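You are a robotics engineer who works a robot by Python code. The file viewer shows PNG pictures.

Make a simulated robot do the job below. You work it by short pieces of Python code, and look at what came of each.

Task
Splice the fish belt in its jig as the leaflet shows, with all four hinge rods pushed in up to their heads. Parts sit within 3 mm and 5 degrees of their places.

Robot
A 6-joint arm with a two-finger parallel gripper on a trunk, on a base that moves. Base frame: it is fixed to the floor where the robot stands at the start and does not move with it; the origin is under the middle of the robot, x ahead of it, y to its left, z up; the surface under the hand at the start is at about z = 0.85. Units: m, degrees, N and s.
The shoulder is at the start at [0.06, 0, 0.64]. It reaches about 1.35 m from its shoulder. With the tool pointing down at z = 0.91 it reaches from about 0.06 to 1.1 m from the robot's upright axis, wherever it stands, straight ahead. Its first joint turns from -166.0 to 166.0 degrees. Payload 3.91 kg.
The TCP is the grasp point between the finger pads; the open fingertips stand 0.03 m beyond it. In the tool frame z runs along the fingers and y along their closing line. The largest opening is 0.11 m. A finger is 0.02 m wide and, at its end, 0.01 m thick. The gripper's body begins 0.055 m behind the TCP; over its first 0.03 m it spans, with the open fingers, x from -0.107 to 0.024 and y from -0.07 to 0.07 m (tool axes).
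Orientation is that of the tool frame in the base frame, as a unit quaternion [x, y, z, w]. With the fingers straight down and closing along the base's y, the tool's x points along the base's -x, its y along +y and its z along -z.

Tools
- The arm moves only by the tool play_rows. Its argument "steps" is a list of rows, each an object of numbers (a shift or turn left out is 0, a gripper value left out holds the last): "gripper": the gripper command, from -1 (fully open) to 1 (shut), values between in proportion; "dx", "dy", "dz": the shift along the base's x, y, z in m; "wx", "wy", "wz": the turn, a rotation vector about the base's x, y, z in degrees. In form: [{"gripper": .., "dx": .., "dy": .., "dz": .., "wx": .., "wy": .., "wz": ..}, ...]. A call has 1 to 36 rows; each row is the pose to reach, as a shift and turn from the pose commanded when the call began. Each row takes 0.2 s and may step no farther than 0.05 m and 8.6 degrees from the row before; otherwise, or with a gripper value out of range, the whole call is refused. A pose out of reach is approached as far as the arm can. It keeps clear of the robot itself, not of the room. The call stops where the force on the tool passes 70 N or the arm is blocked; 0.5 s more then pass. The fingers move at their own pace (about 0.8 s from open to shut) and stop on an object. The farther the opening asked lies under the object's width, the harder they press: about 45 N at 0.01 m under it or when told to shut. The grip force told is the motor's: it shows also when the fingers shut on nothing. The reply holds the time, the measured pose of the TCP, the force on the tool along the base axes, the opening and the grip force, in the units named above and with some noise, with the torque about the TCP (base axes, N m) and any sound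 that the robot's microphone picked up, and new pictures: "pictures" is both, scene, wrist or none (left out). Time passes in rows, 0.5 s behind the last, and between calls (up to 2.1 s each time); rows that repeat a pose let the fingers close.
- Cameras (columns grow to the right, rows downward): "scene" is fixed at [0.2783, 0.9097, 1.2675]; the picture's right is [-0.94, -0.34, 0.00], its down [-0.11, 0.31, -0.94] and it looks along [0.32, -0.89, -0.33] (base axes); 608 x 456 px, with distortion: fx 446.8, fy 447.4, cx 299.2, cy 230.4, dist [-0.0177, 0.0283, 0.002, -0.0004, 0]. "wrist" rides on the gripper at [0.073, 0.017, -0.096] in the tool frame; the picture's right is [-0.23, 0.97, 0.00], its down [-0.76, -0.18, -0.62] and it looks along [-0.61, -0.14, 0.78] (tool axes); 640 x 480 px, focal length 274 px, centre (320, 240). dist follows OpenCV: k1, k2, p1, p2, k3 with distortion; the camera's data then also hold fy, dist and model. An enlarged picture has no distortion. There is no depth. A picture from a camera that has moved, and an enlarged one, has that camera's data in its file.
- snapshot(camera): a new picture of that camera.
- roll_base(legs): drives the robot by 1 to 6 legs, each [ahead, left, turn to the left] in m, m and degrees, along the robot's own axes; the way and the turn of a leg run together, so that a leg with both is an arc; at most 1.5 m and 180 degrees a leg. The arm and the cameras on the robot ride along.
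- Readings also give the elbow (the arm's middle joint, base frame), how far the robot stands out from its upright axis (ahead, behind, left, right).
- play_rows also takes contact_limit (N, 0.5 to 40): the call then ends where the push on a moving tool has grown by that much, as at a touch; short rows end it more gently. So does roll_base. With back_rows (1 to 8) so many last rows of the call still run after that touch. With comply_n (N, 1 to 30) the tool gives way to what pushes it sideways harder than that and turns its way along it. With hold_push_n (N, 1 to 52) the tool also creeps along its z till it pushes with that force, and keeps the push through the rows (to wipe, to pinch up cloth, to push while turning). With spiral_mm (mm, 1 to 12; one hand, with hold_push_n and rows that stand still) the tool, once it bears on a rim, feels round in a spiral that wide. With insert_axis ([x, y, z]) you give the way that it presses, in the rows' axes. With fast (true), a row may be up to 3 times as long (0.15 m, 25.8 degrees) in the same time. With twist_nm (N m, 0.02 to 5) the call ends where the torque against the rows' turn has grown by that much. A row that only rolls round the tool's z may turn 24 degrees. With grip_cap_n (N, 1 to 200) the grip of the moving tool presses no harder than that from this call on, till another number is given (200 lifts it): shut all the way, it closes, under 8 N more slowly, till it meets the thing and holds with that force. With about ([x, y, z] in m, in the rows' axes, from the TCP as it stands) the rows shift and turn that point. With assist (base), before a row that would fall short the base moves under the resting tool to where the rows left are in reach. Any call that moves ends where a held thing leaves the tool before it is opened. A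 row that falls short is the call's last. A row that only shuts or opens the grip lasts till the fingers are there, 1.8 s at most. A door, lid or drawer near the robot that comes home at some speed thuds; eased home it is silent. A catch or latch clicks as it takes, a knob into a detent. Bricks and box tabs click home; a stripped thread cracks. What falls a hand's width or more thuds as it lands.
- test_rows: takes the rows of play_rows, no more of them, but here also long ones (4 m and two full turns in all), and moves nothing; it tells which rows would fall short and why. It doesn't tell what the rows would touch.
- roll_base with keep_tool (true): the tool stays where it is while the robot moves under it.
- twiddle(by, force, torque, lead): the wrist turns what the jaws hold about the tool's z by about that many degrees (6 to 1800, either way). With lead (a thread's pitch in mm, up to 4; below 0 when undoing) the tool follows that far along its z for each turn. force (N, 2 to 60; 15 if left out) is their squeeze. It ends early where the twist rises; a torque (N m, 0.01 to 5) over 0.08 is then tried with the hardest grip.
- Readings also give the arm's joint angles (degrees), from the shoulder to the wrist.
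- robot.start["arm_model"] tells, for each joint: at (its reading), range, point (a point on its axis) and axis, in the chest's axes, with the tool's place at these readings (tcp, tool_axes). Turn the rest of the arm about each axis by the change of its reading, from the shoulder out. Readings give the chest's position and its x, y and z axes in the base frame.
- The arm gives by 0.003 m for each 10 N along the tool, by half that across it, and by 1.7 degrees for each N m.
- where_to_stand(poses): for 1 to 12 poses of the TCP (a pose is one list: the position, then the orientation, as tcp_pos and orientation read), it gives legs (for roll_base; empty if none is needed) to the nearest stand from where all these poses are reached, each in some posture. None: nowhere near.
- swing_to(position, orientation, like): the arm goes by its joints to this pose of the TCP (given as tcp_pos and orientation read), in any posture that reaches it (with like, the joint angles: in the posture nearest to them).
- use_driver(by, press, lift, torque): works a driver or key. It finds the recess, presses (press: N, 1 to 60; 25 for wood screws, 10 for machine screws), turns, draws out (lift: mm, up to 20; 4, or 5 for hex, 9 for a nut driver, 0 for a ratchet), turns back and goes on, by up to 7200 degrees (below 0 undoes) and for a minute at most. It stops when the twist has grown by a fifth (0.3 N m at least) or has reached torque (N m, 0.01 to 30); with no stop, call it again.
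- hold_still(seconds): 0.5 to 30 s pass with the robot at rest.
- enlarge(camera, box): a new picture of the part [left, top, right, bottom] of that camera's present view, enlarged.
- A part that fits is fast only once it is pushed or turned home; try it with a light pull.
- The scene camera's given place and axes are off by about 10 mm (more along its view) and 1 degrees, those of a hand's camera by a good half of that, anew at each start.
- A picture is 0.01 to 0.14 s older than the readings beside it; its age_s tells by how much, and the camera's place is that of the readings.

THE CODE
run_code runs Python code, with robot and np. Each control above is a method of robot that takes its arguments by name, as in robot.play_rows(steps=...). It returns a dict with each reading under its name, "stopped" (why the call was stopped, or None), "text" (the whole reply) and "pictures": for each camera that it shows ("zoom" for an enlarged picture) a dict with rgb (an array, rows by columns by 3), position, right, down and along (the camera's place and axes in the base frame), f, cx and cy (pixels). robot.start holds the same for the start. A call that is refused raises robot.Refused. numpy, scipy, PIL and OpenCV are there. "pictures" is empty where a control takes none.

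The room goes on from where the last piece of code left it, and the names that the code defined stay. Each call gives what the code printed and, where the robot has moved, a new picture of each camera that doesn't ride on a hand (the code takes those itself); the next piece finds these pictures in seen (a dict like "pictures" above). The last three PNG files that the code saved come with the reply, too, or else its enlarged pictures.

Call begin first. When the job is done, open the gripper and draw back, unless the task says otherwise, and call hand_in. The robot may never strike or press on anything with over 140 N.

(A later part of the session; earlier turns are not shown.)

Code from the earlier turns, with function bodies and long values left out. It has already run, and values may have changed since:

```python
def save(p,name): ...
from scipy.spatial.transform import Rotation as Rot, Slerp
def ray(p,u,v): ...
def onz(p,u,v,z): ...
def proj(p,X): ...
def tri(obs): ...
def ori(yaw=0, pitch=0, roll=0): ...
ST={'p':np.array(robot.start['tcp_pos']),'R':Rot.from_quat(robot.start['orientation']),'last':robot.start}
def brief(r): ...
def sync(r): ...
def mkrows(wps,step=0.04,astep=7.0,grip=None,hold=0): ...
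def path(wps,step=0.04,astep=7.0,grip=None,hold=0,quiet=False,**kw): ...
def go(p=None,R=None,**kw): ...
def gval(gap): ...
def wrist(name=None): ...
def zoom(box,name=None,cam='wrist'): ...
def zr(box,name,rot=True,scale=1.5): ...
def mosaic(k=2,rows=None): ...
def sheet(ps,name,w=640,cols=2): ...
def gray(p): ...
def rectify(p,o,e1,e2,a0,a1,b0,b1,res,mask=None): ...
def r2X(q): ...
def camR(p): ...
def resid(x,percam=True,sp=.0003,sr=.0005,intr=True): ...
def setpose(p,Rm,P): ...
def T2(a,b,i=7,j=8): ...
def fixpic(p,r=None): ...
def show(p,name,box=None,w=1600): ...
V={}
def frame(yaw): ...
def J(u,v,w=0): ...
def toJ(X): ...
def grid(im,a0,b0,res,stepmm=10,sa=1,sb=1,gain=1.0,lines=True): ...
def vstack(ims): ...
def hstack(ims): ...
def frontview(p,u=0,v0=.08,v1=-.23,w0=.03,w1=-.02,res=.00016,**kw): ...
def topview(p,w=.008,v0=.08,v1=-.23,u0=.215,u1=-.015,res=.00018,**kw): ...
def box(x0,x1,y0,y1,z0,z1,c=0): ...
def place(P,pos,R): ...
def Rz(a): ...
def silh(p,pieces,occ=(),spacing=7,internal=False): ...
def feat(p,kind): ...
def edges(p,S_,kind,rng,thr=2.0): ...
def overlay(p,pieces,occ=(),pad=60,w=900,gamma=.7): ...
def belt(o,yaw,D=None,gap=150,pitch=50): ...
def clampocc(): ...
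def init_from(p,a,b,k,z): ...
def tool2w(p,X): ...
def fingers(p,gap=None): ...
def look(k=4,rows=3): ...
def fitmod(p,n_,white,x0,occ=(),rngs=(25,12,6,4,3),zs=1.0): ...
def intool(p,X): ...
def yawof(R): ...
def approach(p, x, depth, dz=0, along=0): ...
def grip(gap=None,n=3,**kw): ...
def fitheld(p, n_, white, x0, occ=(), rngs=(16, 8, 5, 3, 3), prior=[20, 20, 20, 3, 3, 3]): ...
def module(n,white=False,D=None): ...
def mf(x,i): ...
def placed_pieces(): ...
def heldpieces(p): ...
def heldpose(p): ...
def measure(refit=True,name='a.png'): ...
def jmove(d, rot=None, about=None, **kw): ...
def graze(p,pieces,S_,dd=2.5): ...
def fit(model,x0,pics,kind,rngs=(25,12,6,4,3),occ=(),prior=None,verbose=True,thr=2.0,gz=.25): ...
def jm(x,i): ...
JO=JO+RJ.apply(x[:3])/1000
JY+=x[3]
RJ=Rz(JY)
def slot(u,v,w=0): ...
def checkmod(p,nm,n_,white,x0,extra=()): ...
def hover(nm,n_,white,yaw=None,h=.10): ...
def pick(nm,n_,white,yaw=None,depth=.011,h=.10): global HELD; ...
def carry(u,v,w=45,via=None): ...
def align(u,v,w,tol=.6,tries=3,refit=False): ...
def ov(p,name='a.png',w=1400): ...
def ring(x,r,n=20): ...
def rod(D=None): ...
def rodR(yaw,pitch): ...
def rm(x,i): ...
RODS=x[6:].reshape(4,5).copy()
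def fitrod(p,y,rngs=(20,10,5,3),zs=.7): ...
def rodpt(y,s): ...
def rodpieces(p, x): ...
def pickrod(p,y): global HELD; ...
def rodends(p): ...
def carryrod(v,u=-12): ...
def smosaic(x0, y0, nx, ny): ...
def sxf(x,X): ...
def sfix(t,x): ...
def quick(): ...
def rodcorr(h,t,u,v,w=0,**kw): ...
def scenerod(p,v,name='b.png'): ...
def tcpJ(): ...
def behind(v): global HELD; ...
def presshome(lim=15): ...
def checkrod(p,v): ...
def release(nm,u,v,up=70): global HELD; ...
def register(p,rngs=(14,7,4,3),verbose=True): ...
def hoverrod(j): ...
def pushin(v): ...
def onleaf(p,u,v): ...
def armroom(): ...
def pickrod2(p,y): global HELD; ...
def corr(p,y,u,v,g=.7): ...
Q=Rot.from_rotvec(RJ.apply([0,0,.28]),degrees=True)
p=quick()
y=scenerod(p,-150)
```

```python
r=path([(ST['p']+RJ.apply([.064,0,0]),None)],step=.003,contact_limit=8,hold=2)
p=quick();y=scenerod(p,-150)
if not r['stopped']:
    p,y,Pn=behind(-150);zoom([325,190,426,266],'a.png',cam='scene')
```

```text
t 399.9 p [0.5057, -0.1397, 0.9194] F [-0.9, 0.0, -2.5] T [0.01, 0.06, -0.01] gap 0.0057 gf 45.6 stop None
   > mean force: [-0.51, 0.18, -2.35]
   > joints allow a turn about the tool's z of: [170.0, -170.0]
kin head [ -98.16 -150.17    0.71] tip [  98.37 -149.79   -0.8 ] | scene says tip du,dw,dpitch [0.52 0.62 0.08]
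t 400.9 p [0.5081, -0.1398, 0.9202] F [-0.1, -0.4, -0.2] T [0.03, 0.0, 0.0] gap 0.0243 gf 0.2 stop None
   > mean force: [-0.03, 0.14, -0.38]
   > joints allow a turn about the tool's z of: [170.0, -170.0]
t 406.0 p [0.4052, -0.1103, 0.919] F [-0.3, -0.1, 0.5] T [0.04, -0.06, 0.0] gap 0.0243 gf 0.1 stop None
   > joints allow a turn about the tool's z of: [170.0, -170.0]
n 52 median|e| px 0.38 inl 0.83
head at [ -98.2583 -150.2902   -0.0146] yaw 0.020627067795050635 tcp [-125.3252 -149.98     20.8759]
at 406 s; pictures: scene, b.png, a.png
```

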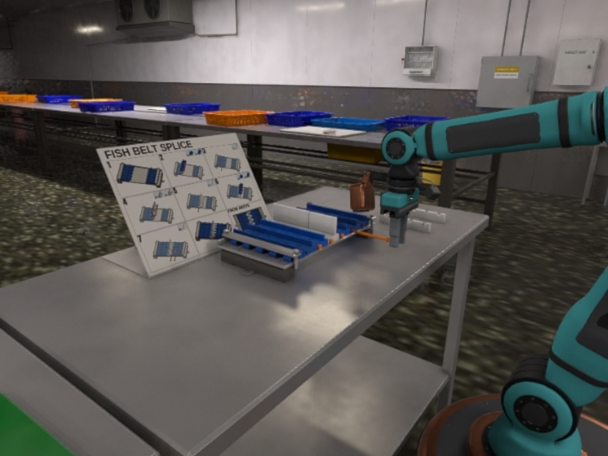

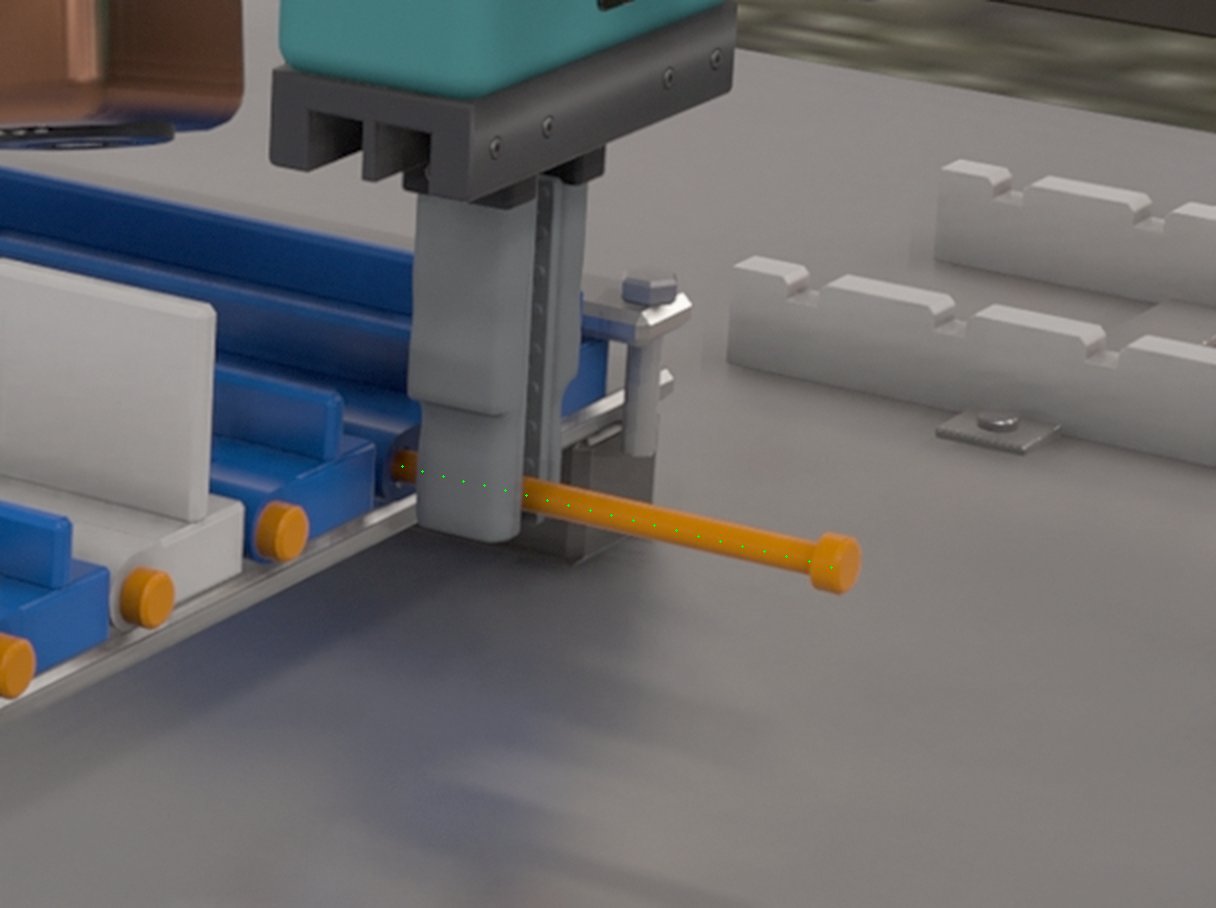

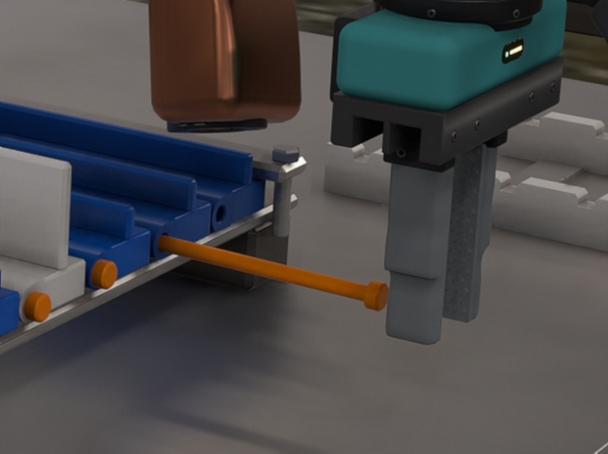

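```python
if pushin(-150):
    presshome()
    path([(J(-.05,-.15,.11),None),(J(.068,-.092,.125),ori(JY,-4))],grip=gval(.11),hold=3)
    HEADS=[RJ.apply(rod()[0]+[0,v/1000,0])+JO for v in (0,-50,-100,-150)]
    p=register(look());V['t1']=p
    HEADS=[checkrod(p,v)[0] for v in (0,-50,-100,-150)]
    topview(p,w=0,v0=.06,v1=-.21,u0=.04,u1=-.015,res=.00015).save('a.png');show(p,'c.png')
z=zoom([290,200,391,276],'b.png',cam='scene')
```

```text
t 407.2 p [0.4051, -0.1098, 0.919] F [0.4, 0.4, -0.3] T [-0.02, 0.02, -0.03] gap 0.0 gf 31.3 stop None
   > mean force: [-0.18, -0.28, 0.16]
   > joints allow a turn about the tool's z of: [170.0, -170.0]
t 413.2 p [0.5114, -0.1436, 0.921] F [-6.7, 0.0, -0.4] T [-0.03, 0.1, -0.03] gap 0.0 gf 30.3 stop None
   > joints allow a turn about the tool's z of: [170.0, -170.0]
[ -14.8339 -151.7436   22.6023]
t 416.6 p [0.5116, -0.1422, 0.9229] F [-5.2, 2.3, -0.4] T [0.04, 0.11, 0.03] gap 0.0 gf 31.1 stop stopped in row 8: the force on the tool changed by as much as was asked; the commanded pose now lies on the row's line, as far along as the tool got
   > joints allow a turn about the tool's z of: [170.0, -170.0]
   > stopped in row 8: the force on the tool changed by as much as was asked; the commanded pose now lies on the row's line, as far along as the tool got
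[ -15.0572 -150.6064   23.759 ]
t 419.7 p [0.6087, -0.1095, 1.0231] F [-0.2, 0.9, -0.2] T [0.02, 0.0, -0.01] gap 0.1098 gf 0.1 stop None
   > mean force: [0.08, 0.3, 0.36]
   > joints allow a turn about the tool's z of: [160.0, -170.0]
n 199 median|e| px 0.40 inl 0.77
reg [ 0.72 -0.79 -0.56] sd [0.07 0.12 0.13]
n 37 median|e| px 0.50 inl 0.62
rod head uvw [0.03 0.28 0.02]
n 31 median|e| px 0.30 inl 0.61
rod head uvw [  0.34 -49.16   0.02]
n 27 median|e| px 0.86 inl 0.81
rod head uvw [  0.7  -99.51   0.01]
n 26 median|e| px 0.66 inl 1.00
rod head uvw [  -0.21 -150.2     0.02]
at 420 s; pictures: scene, a.png, c.png, b.png
```

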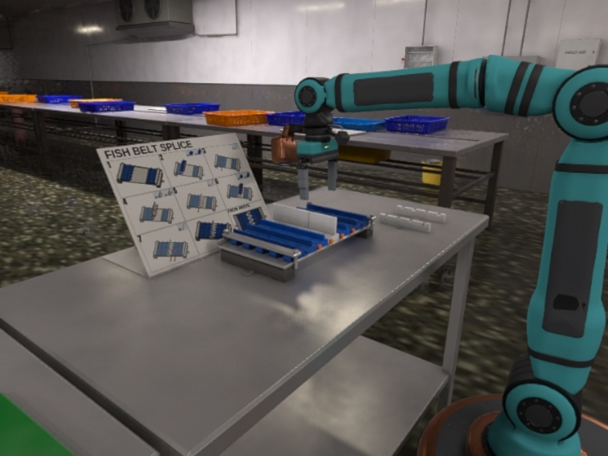

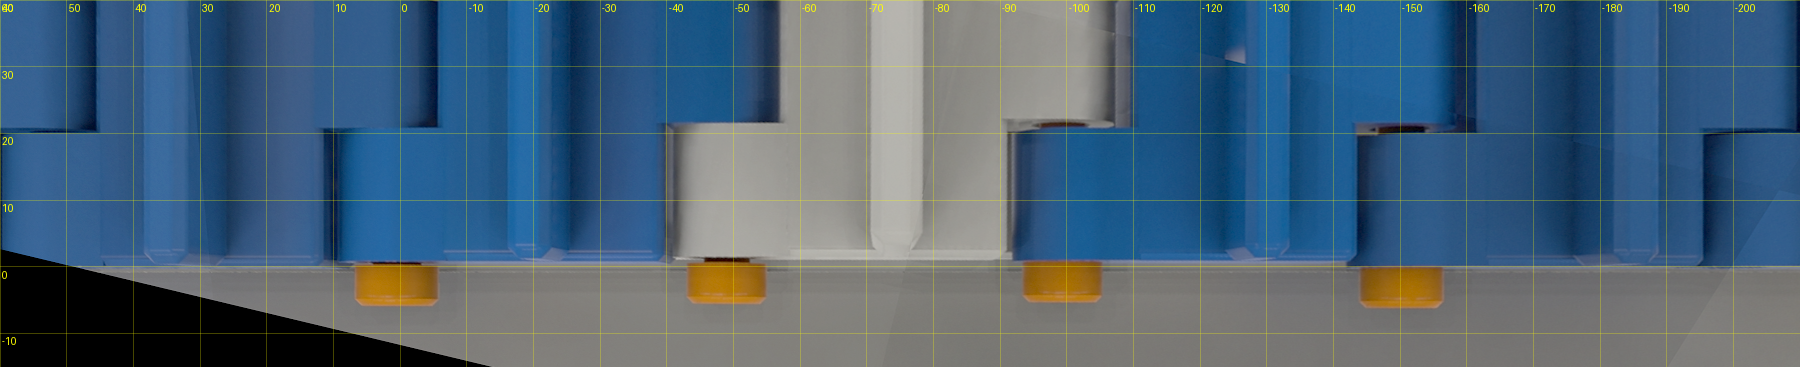

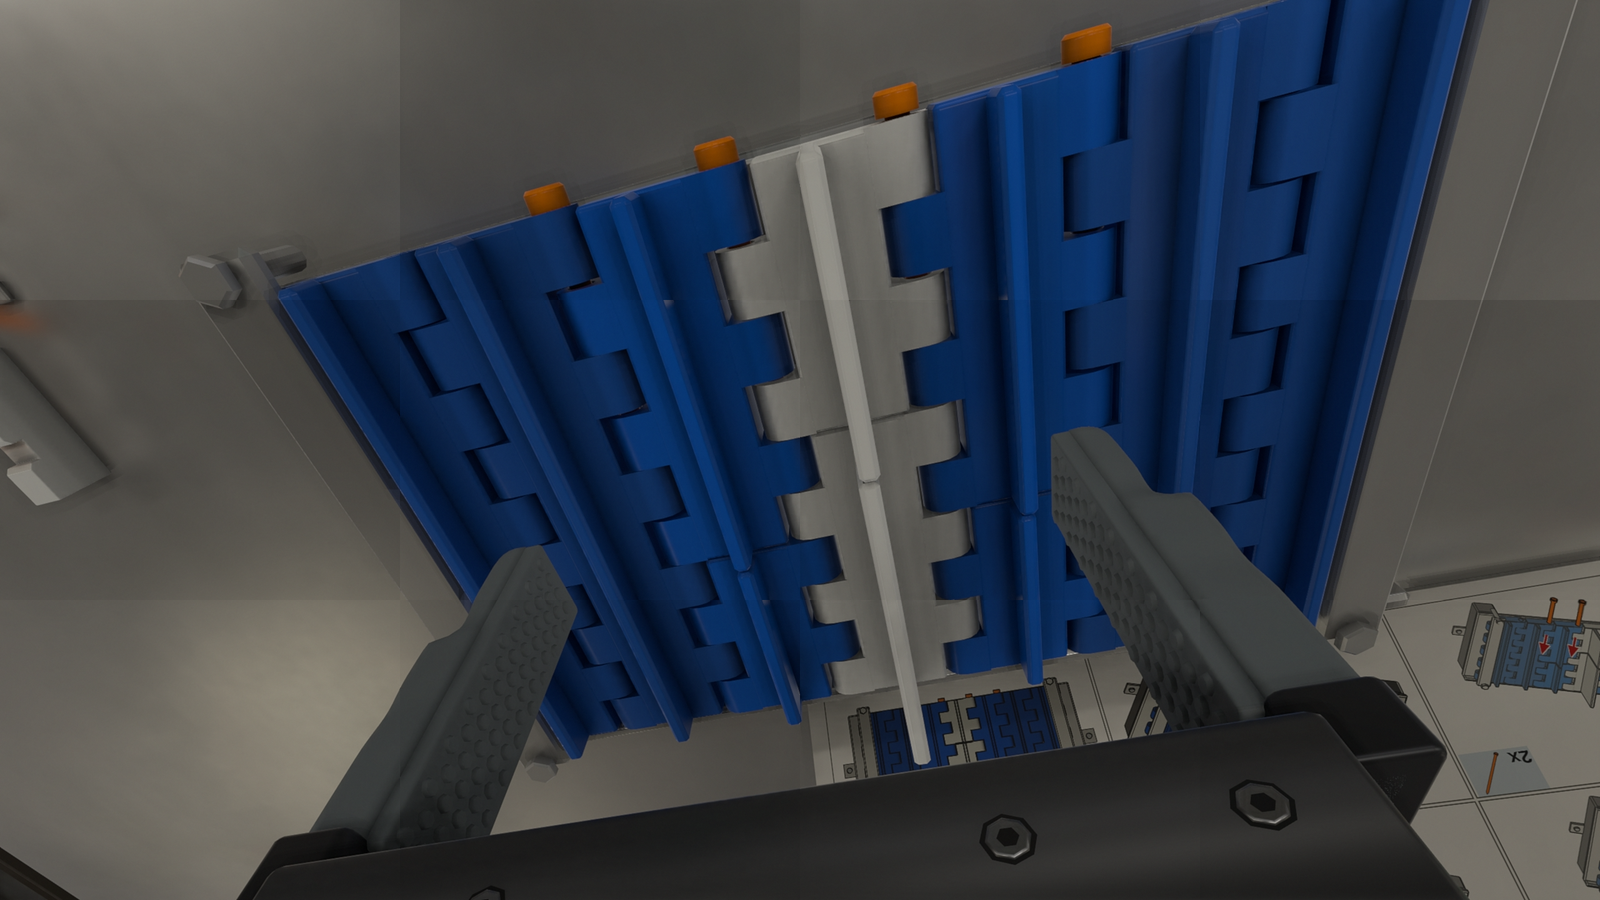

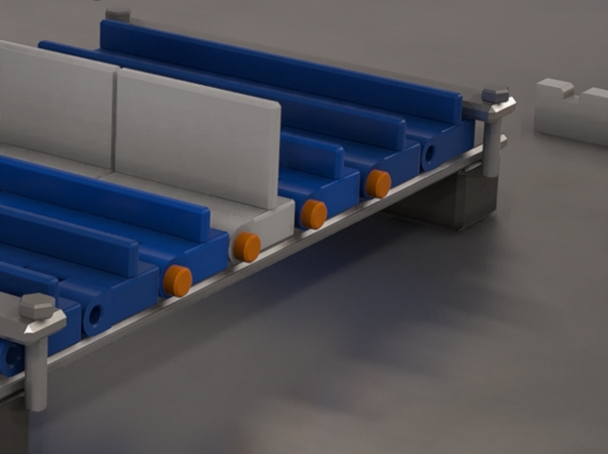

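```python
path([(J(-.04,-.05,.125),ori(JY))],grip=1.0,hold=3,quiet=True)
go(J(-.03,-.05,.06),quiet=True)
go(J(-.03,-.0495,.023),step=.008,contact_limit=5,hold=1)
for v in (-49.5,0):
    a=tcpJ();jmove([0,v-a[1],23.5-a[2]],step=.01,contact_limit=5,quiet=True);a=tcpJ()
    jmove([-19-a[0],0,0],step=.004,contact_limit=5,quiet=True)
    r=jmove([9,0,0],step=.001,contact_limit=8,hold=2);print(tcpJ())
    jmove([-16,0,0],step=.006,quiet=True)
path([(J(-.05,0,.11),None),(J(.068,-.092,.125),ori(JY,-4))],hold=1,quiet=True)
go(grip=-1.0,hold=4)
p=register(look());V['t2']=p
HEADS=[checkrod(p,v)[0] for v in (0,-50,-100,-150)]
topview(p,w=0,v0=.06,v1=-.21,u0=.04,u1=-.015,res=.00015).save('a.png')
go(J(.16,-.092,.19),ori(JY,-12),hold=3)
p=register(look());V['t3']=p
topview(p,w=.008,v0=.06,v1=-.21,res=.00017).save('b.png')
```

```text
t 424.0 p [0.5264, -0.0404, 0.9228] F [-0.2, 0.9, -0.2] T [0.04, -0.02, 0.0] gap 0.0001 gf 34.3 stop None
   > joints allow a turn about the tool's z of: [160.0, -180.0]
t 427.9 p [0.5406, -0.0448, 0.9223] F [-0.3, 1.4, 0.0] T [0.02, 0.04, 0.02] gap 0.0001 gf 34.2 stop stopped in row 10: the force on the tool changed by as much as was asked; the commanded pose now lies on the row's line, as far along as the tool got
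   > joints allow a turn about the tool's z of: [160.0, -180.0]
   > stopped in row 10: the force on the tool changed by as much as was asked; the commanded pose now lies on the row's line, as far along as the tool got
[-13.7458 -48.8671  23.0914]
t 434.7 p [0.5551, 0.0031, 0.9232] F [-1.1, 1.9, 0.2] T [0.02, 0.04, 0.0] gap 0.0001 gf 33.7 stop stopped in row 8: the force on the tool changed by as much as was asked; the commanded pose now lies on the row's line, as far along as the tool got
   > joints allow a turn about the tool's z of: [150.0, -180.0]
   > stopped in row 8: the force on the tool changed by as much as was asked; the commanded pose now lies on the row's line, as far along as the tool got
[-14.1106   0.985   24.4268]
t 439.6 p [0.6067, -0.1077, 1.0216] F [1.1, 0.0, 0.7] T [0.0, 0.01, 0.04] gap 0.1097 gf 0.1 stop None
   > mean force: [0.02, -0.15, 0.07]
   > joints allow a turn about the tool's z of: [160.0, -170.0]
n 205 median|e| px 0.86 inl 0.64
reg [ 1.36  1.03 -0.55] sd [0.08 0.09 0.15]
n 37 median|e| px 0.53 inl 0.78
rod head uvw [ 0.62 -0.1   0.01]
n 31 median|e| px 0.13 inl 0.77
rod head uvw [  1.39 -50.03   0.  ]
n 29 median|e| px 0.45 inl 0.83
rod head uvw [   0.69 -100.22    0.02]
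n 29 median|e| px 0.43 inl 0.93
rod head uvw [  -0.26 -150.84    0.04]
t 441.1 p [0.6943, -0.1359, 1.088] F [-0.1, 0.3, 0.9] T [-0.02, 0.02, 0.01] gap 0.1097 gf 0.0 stop None
   > mean force: [0.05, -0.45, 1.22]
   > joints allow a turn about the tool's z of: [150.0, -160.0]
n 142 median|e| px 0.73 inl 0.73
reg [ 0.14 -0.67  0.58] sd [0.09 0.15 0.18]
at 441 s; pictures: scene, a.png, b.png
```

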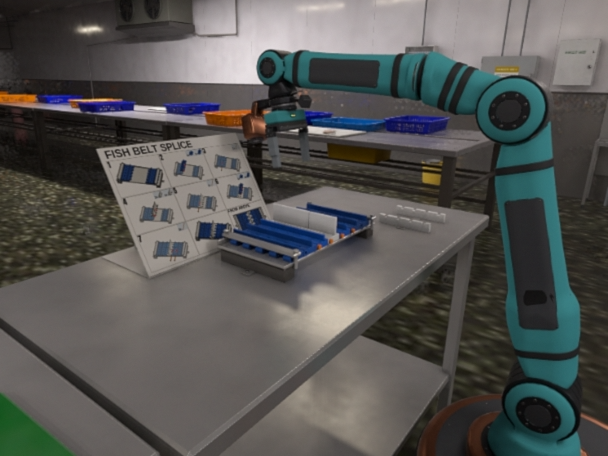

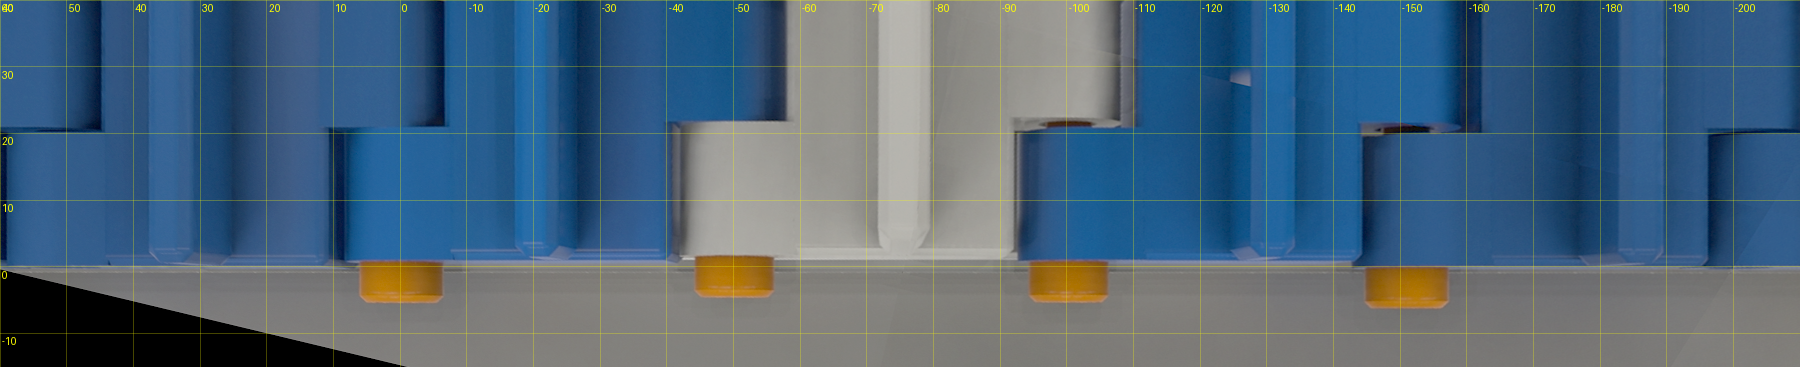

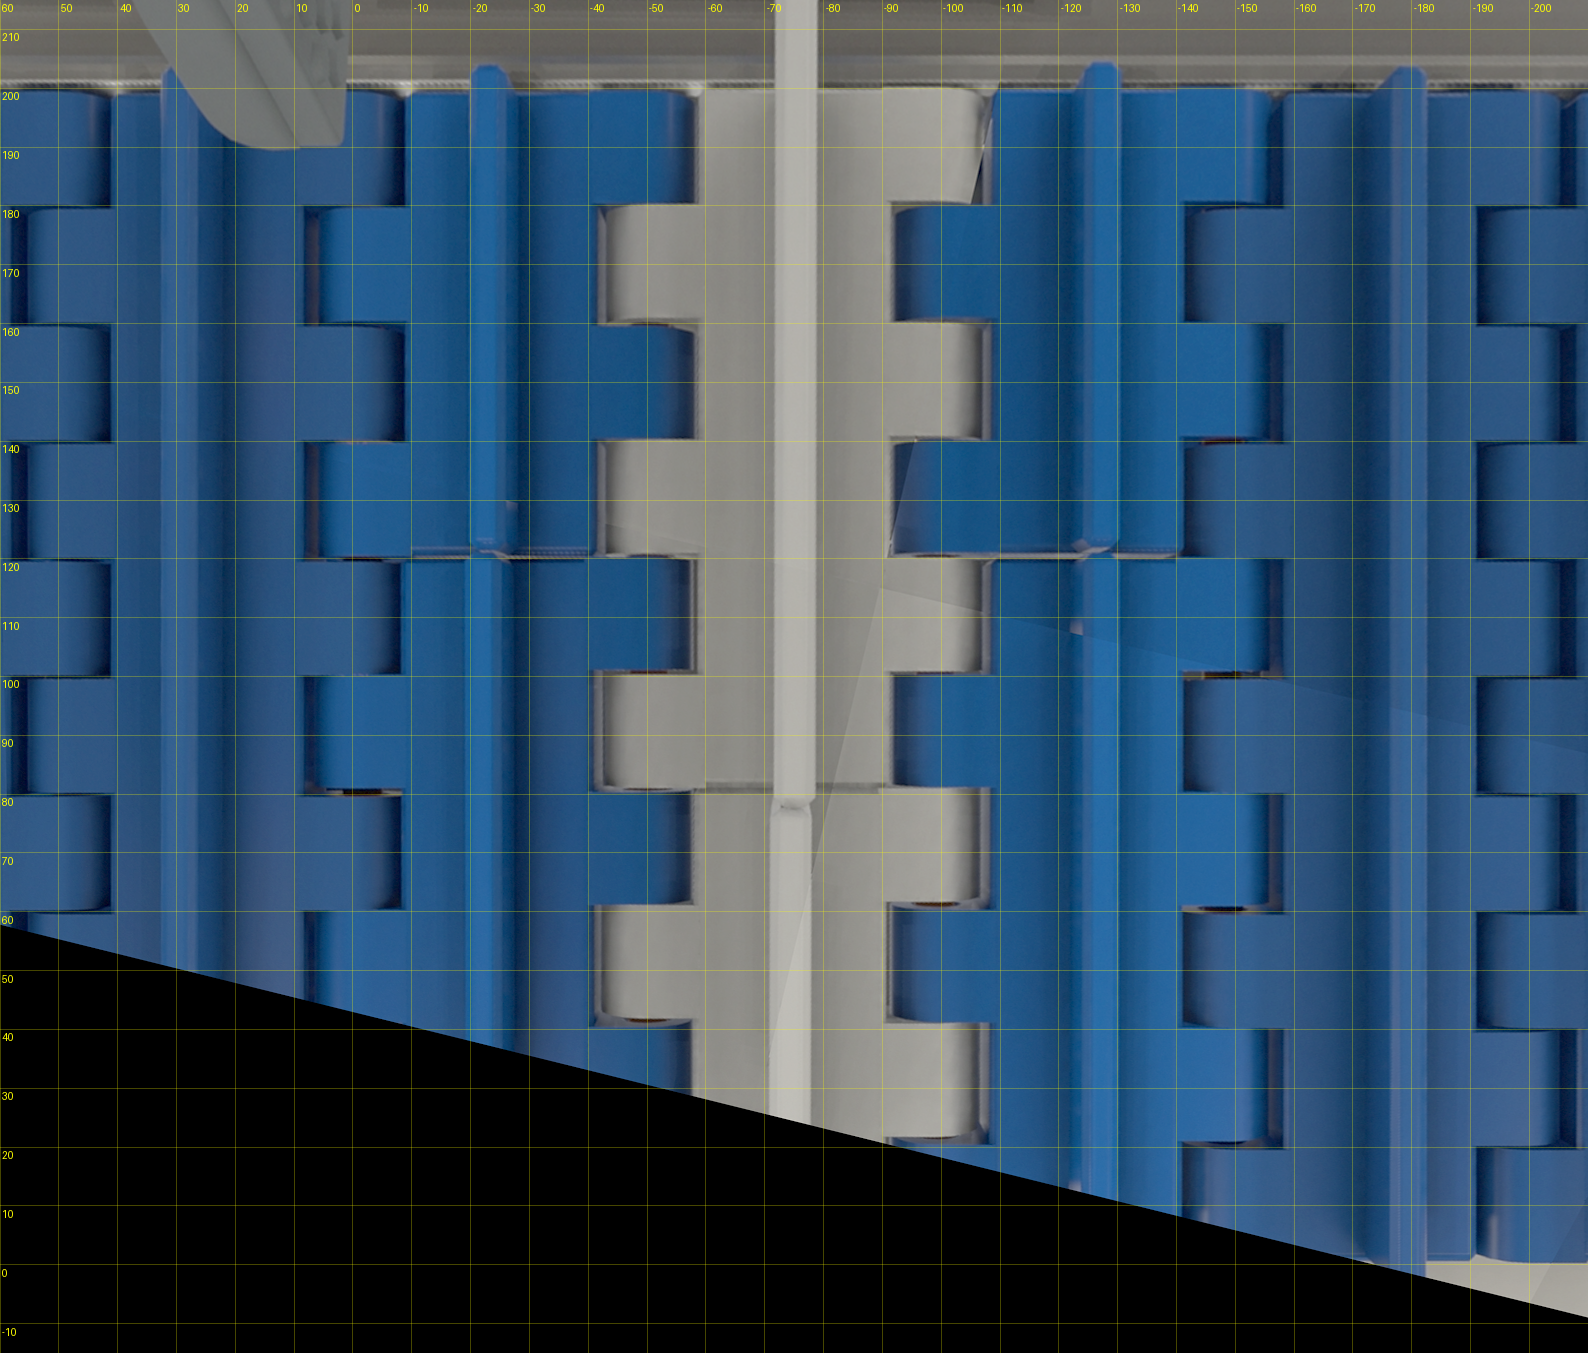

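```python
go([0.50,-0.25,1.13],ori(0),grip=-1.0,hold=2)
ST['last']=robot.hold_still(seconds=2)
zoom([205,180,395,300],'a.png',cam='scene');zoom([290,200,391,276],'b.png',cam='scene')
```

```text
t 442.8 p [0.5007, -0.2521, 1.129] F [-0.6, 0.4, 0.5] T [0.05, 0.01, -0.01] gap 0.1097 gf 0.1 stop None
   > mean force: [-0.95, -1.18, -0.15]
   > joints allow a turn about the tool's z of: [200.0, -140.0]
at 445 s; pictures: scene, a.png, b.png
```

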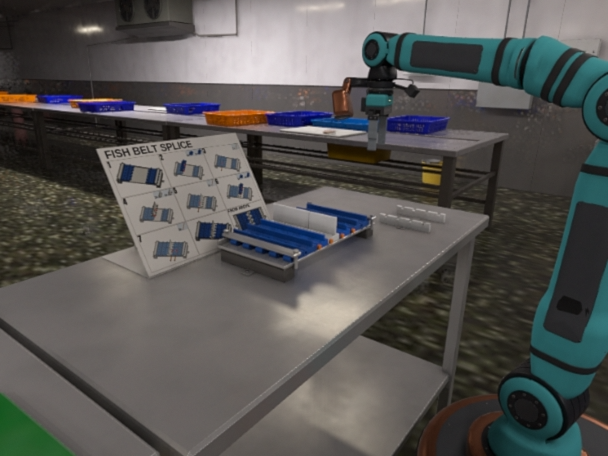

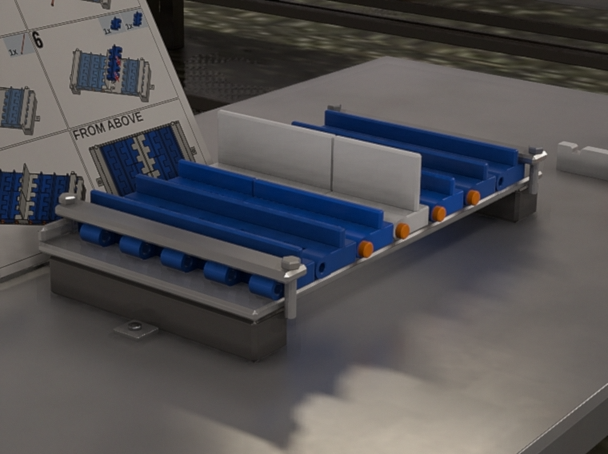

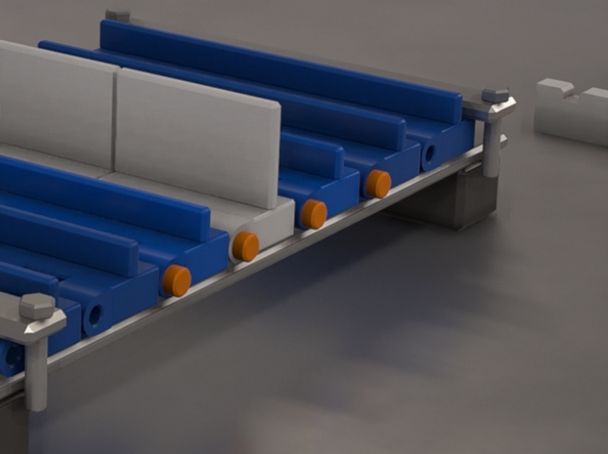

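Request:
hand_in()

```text
Handed in.
```

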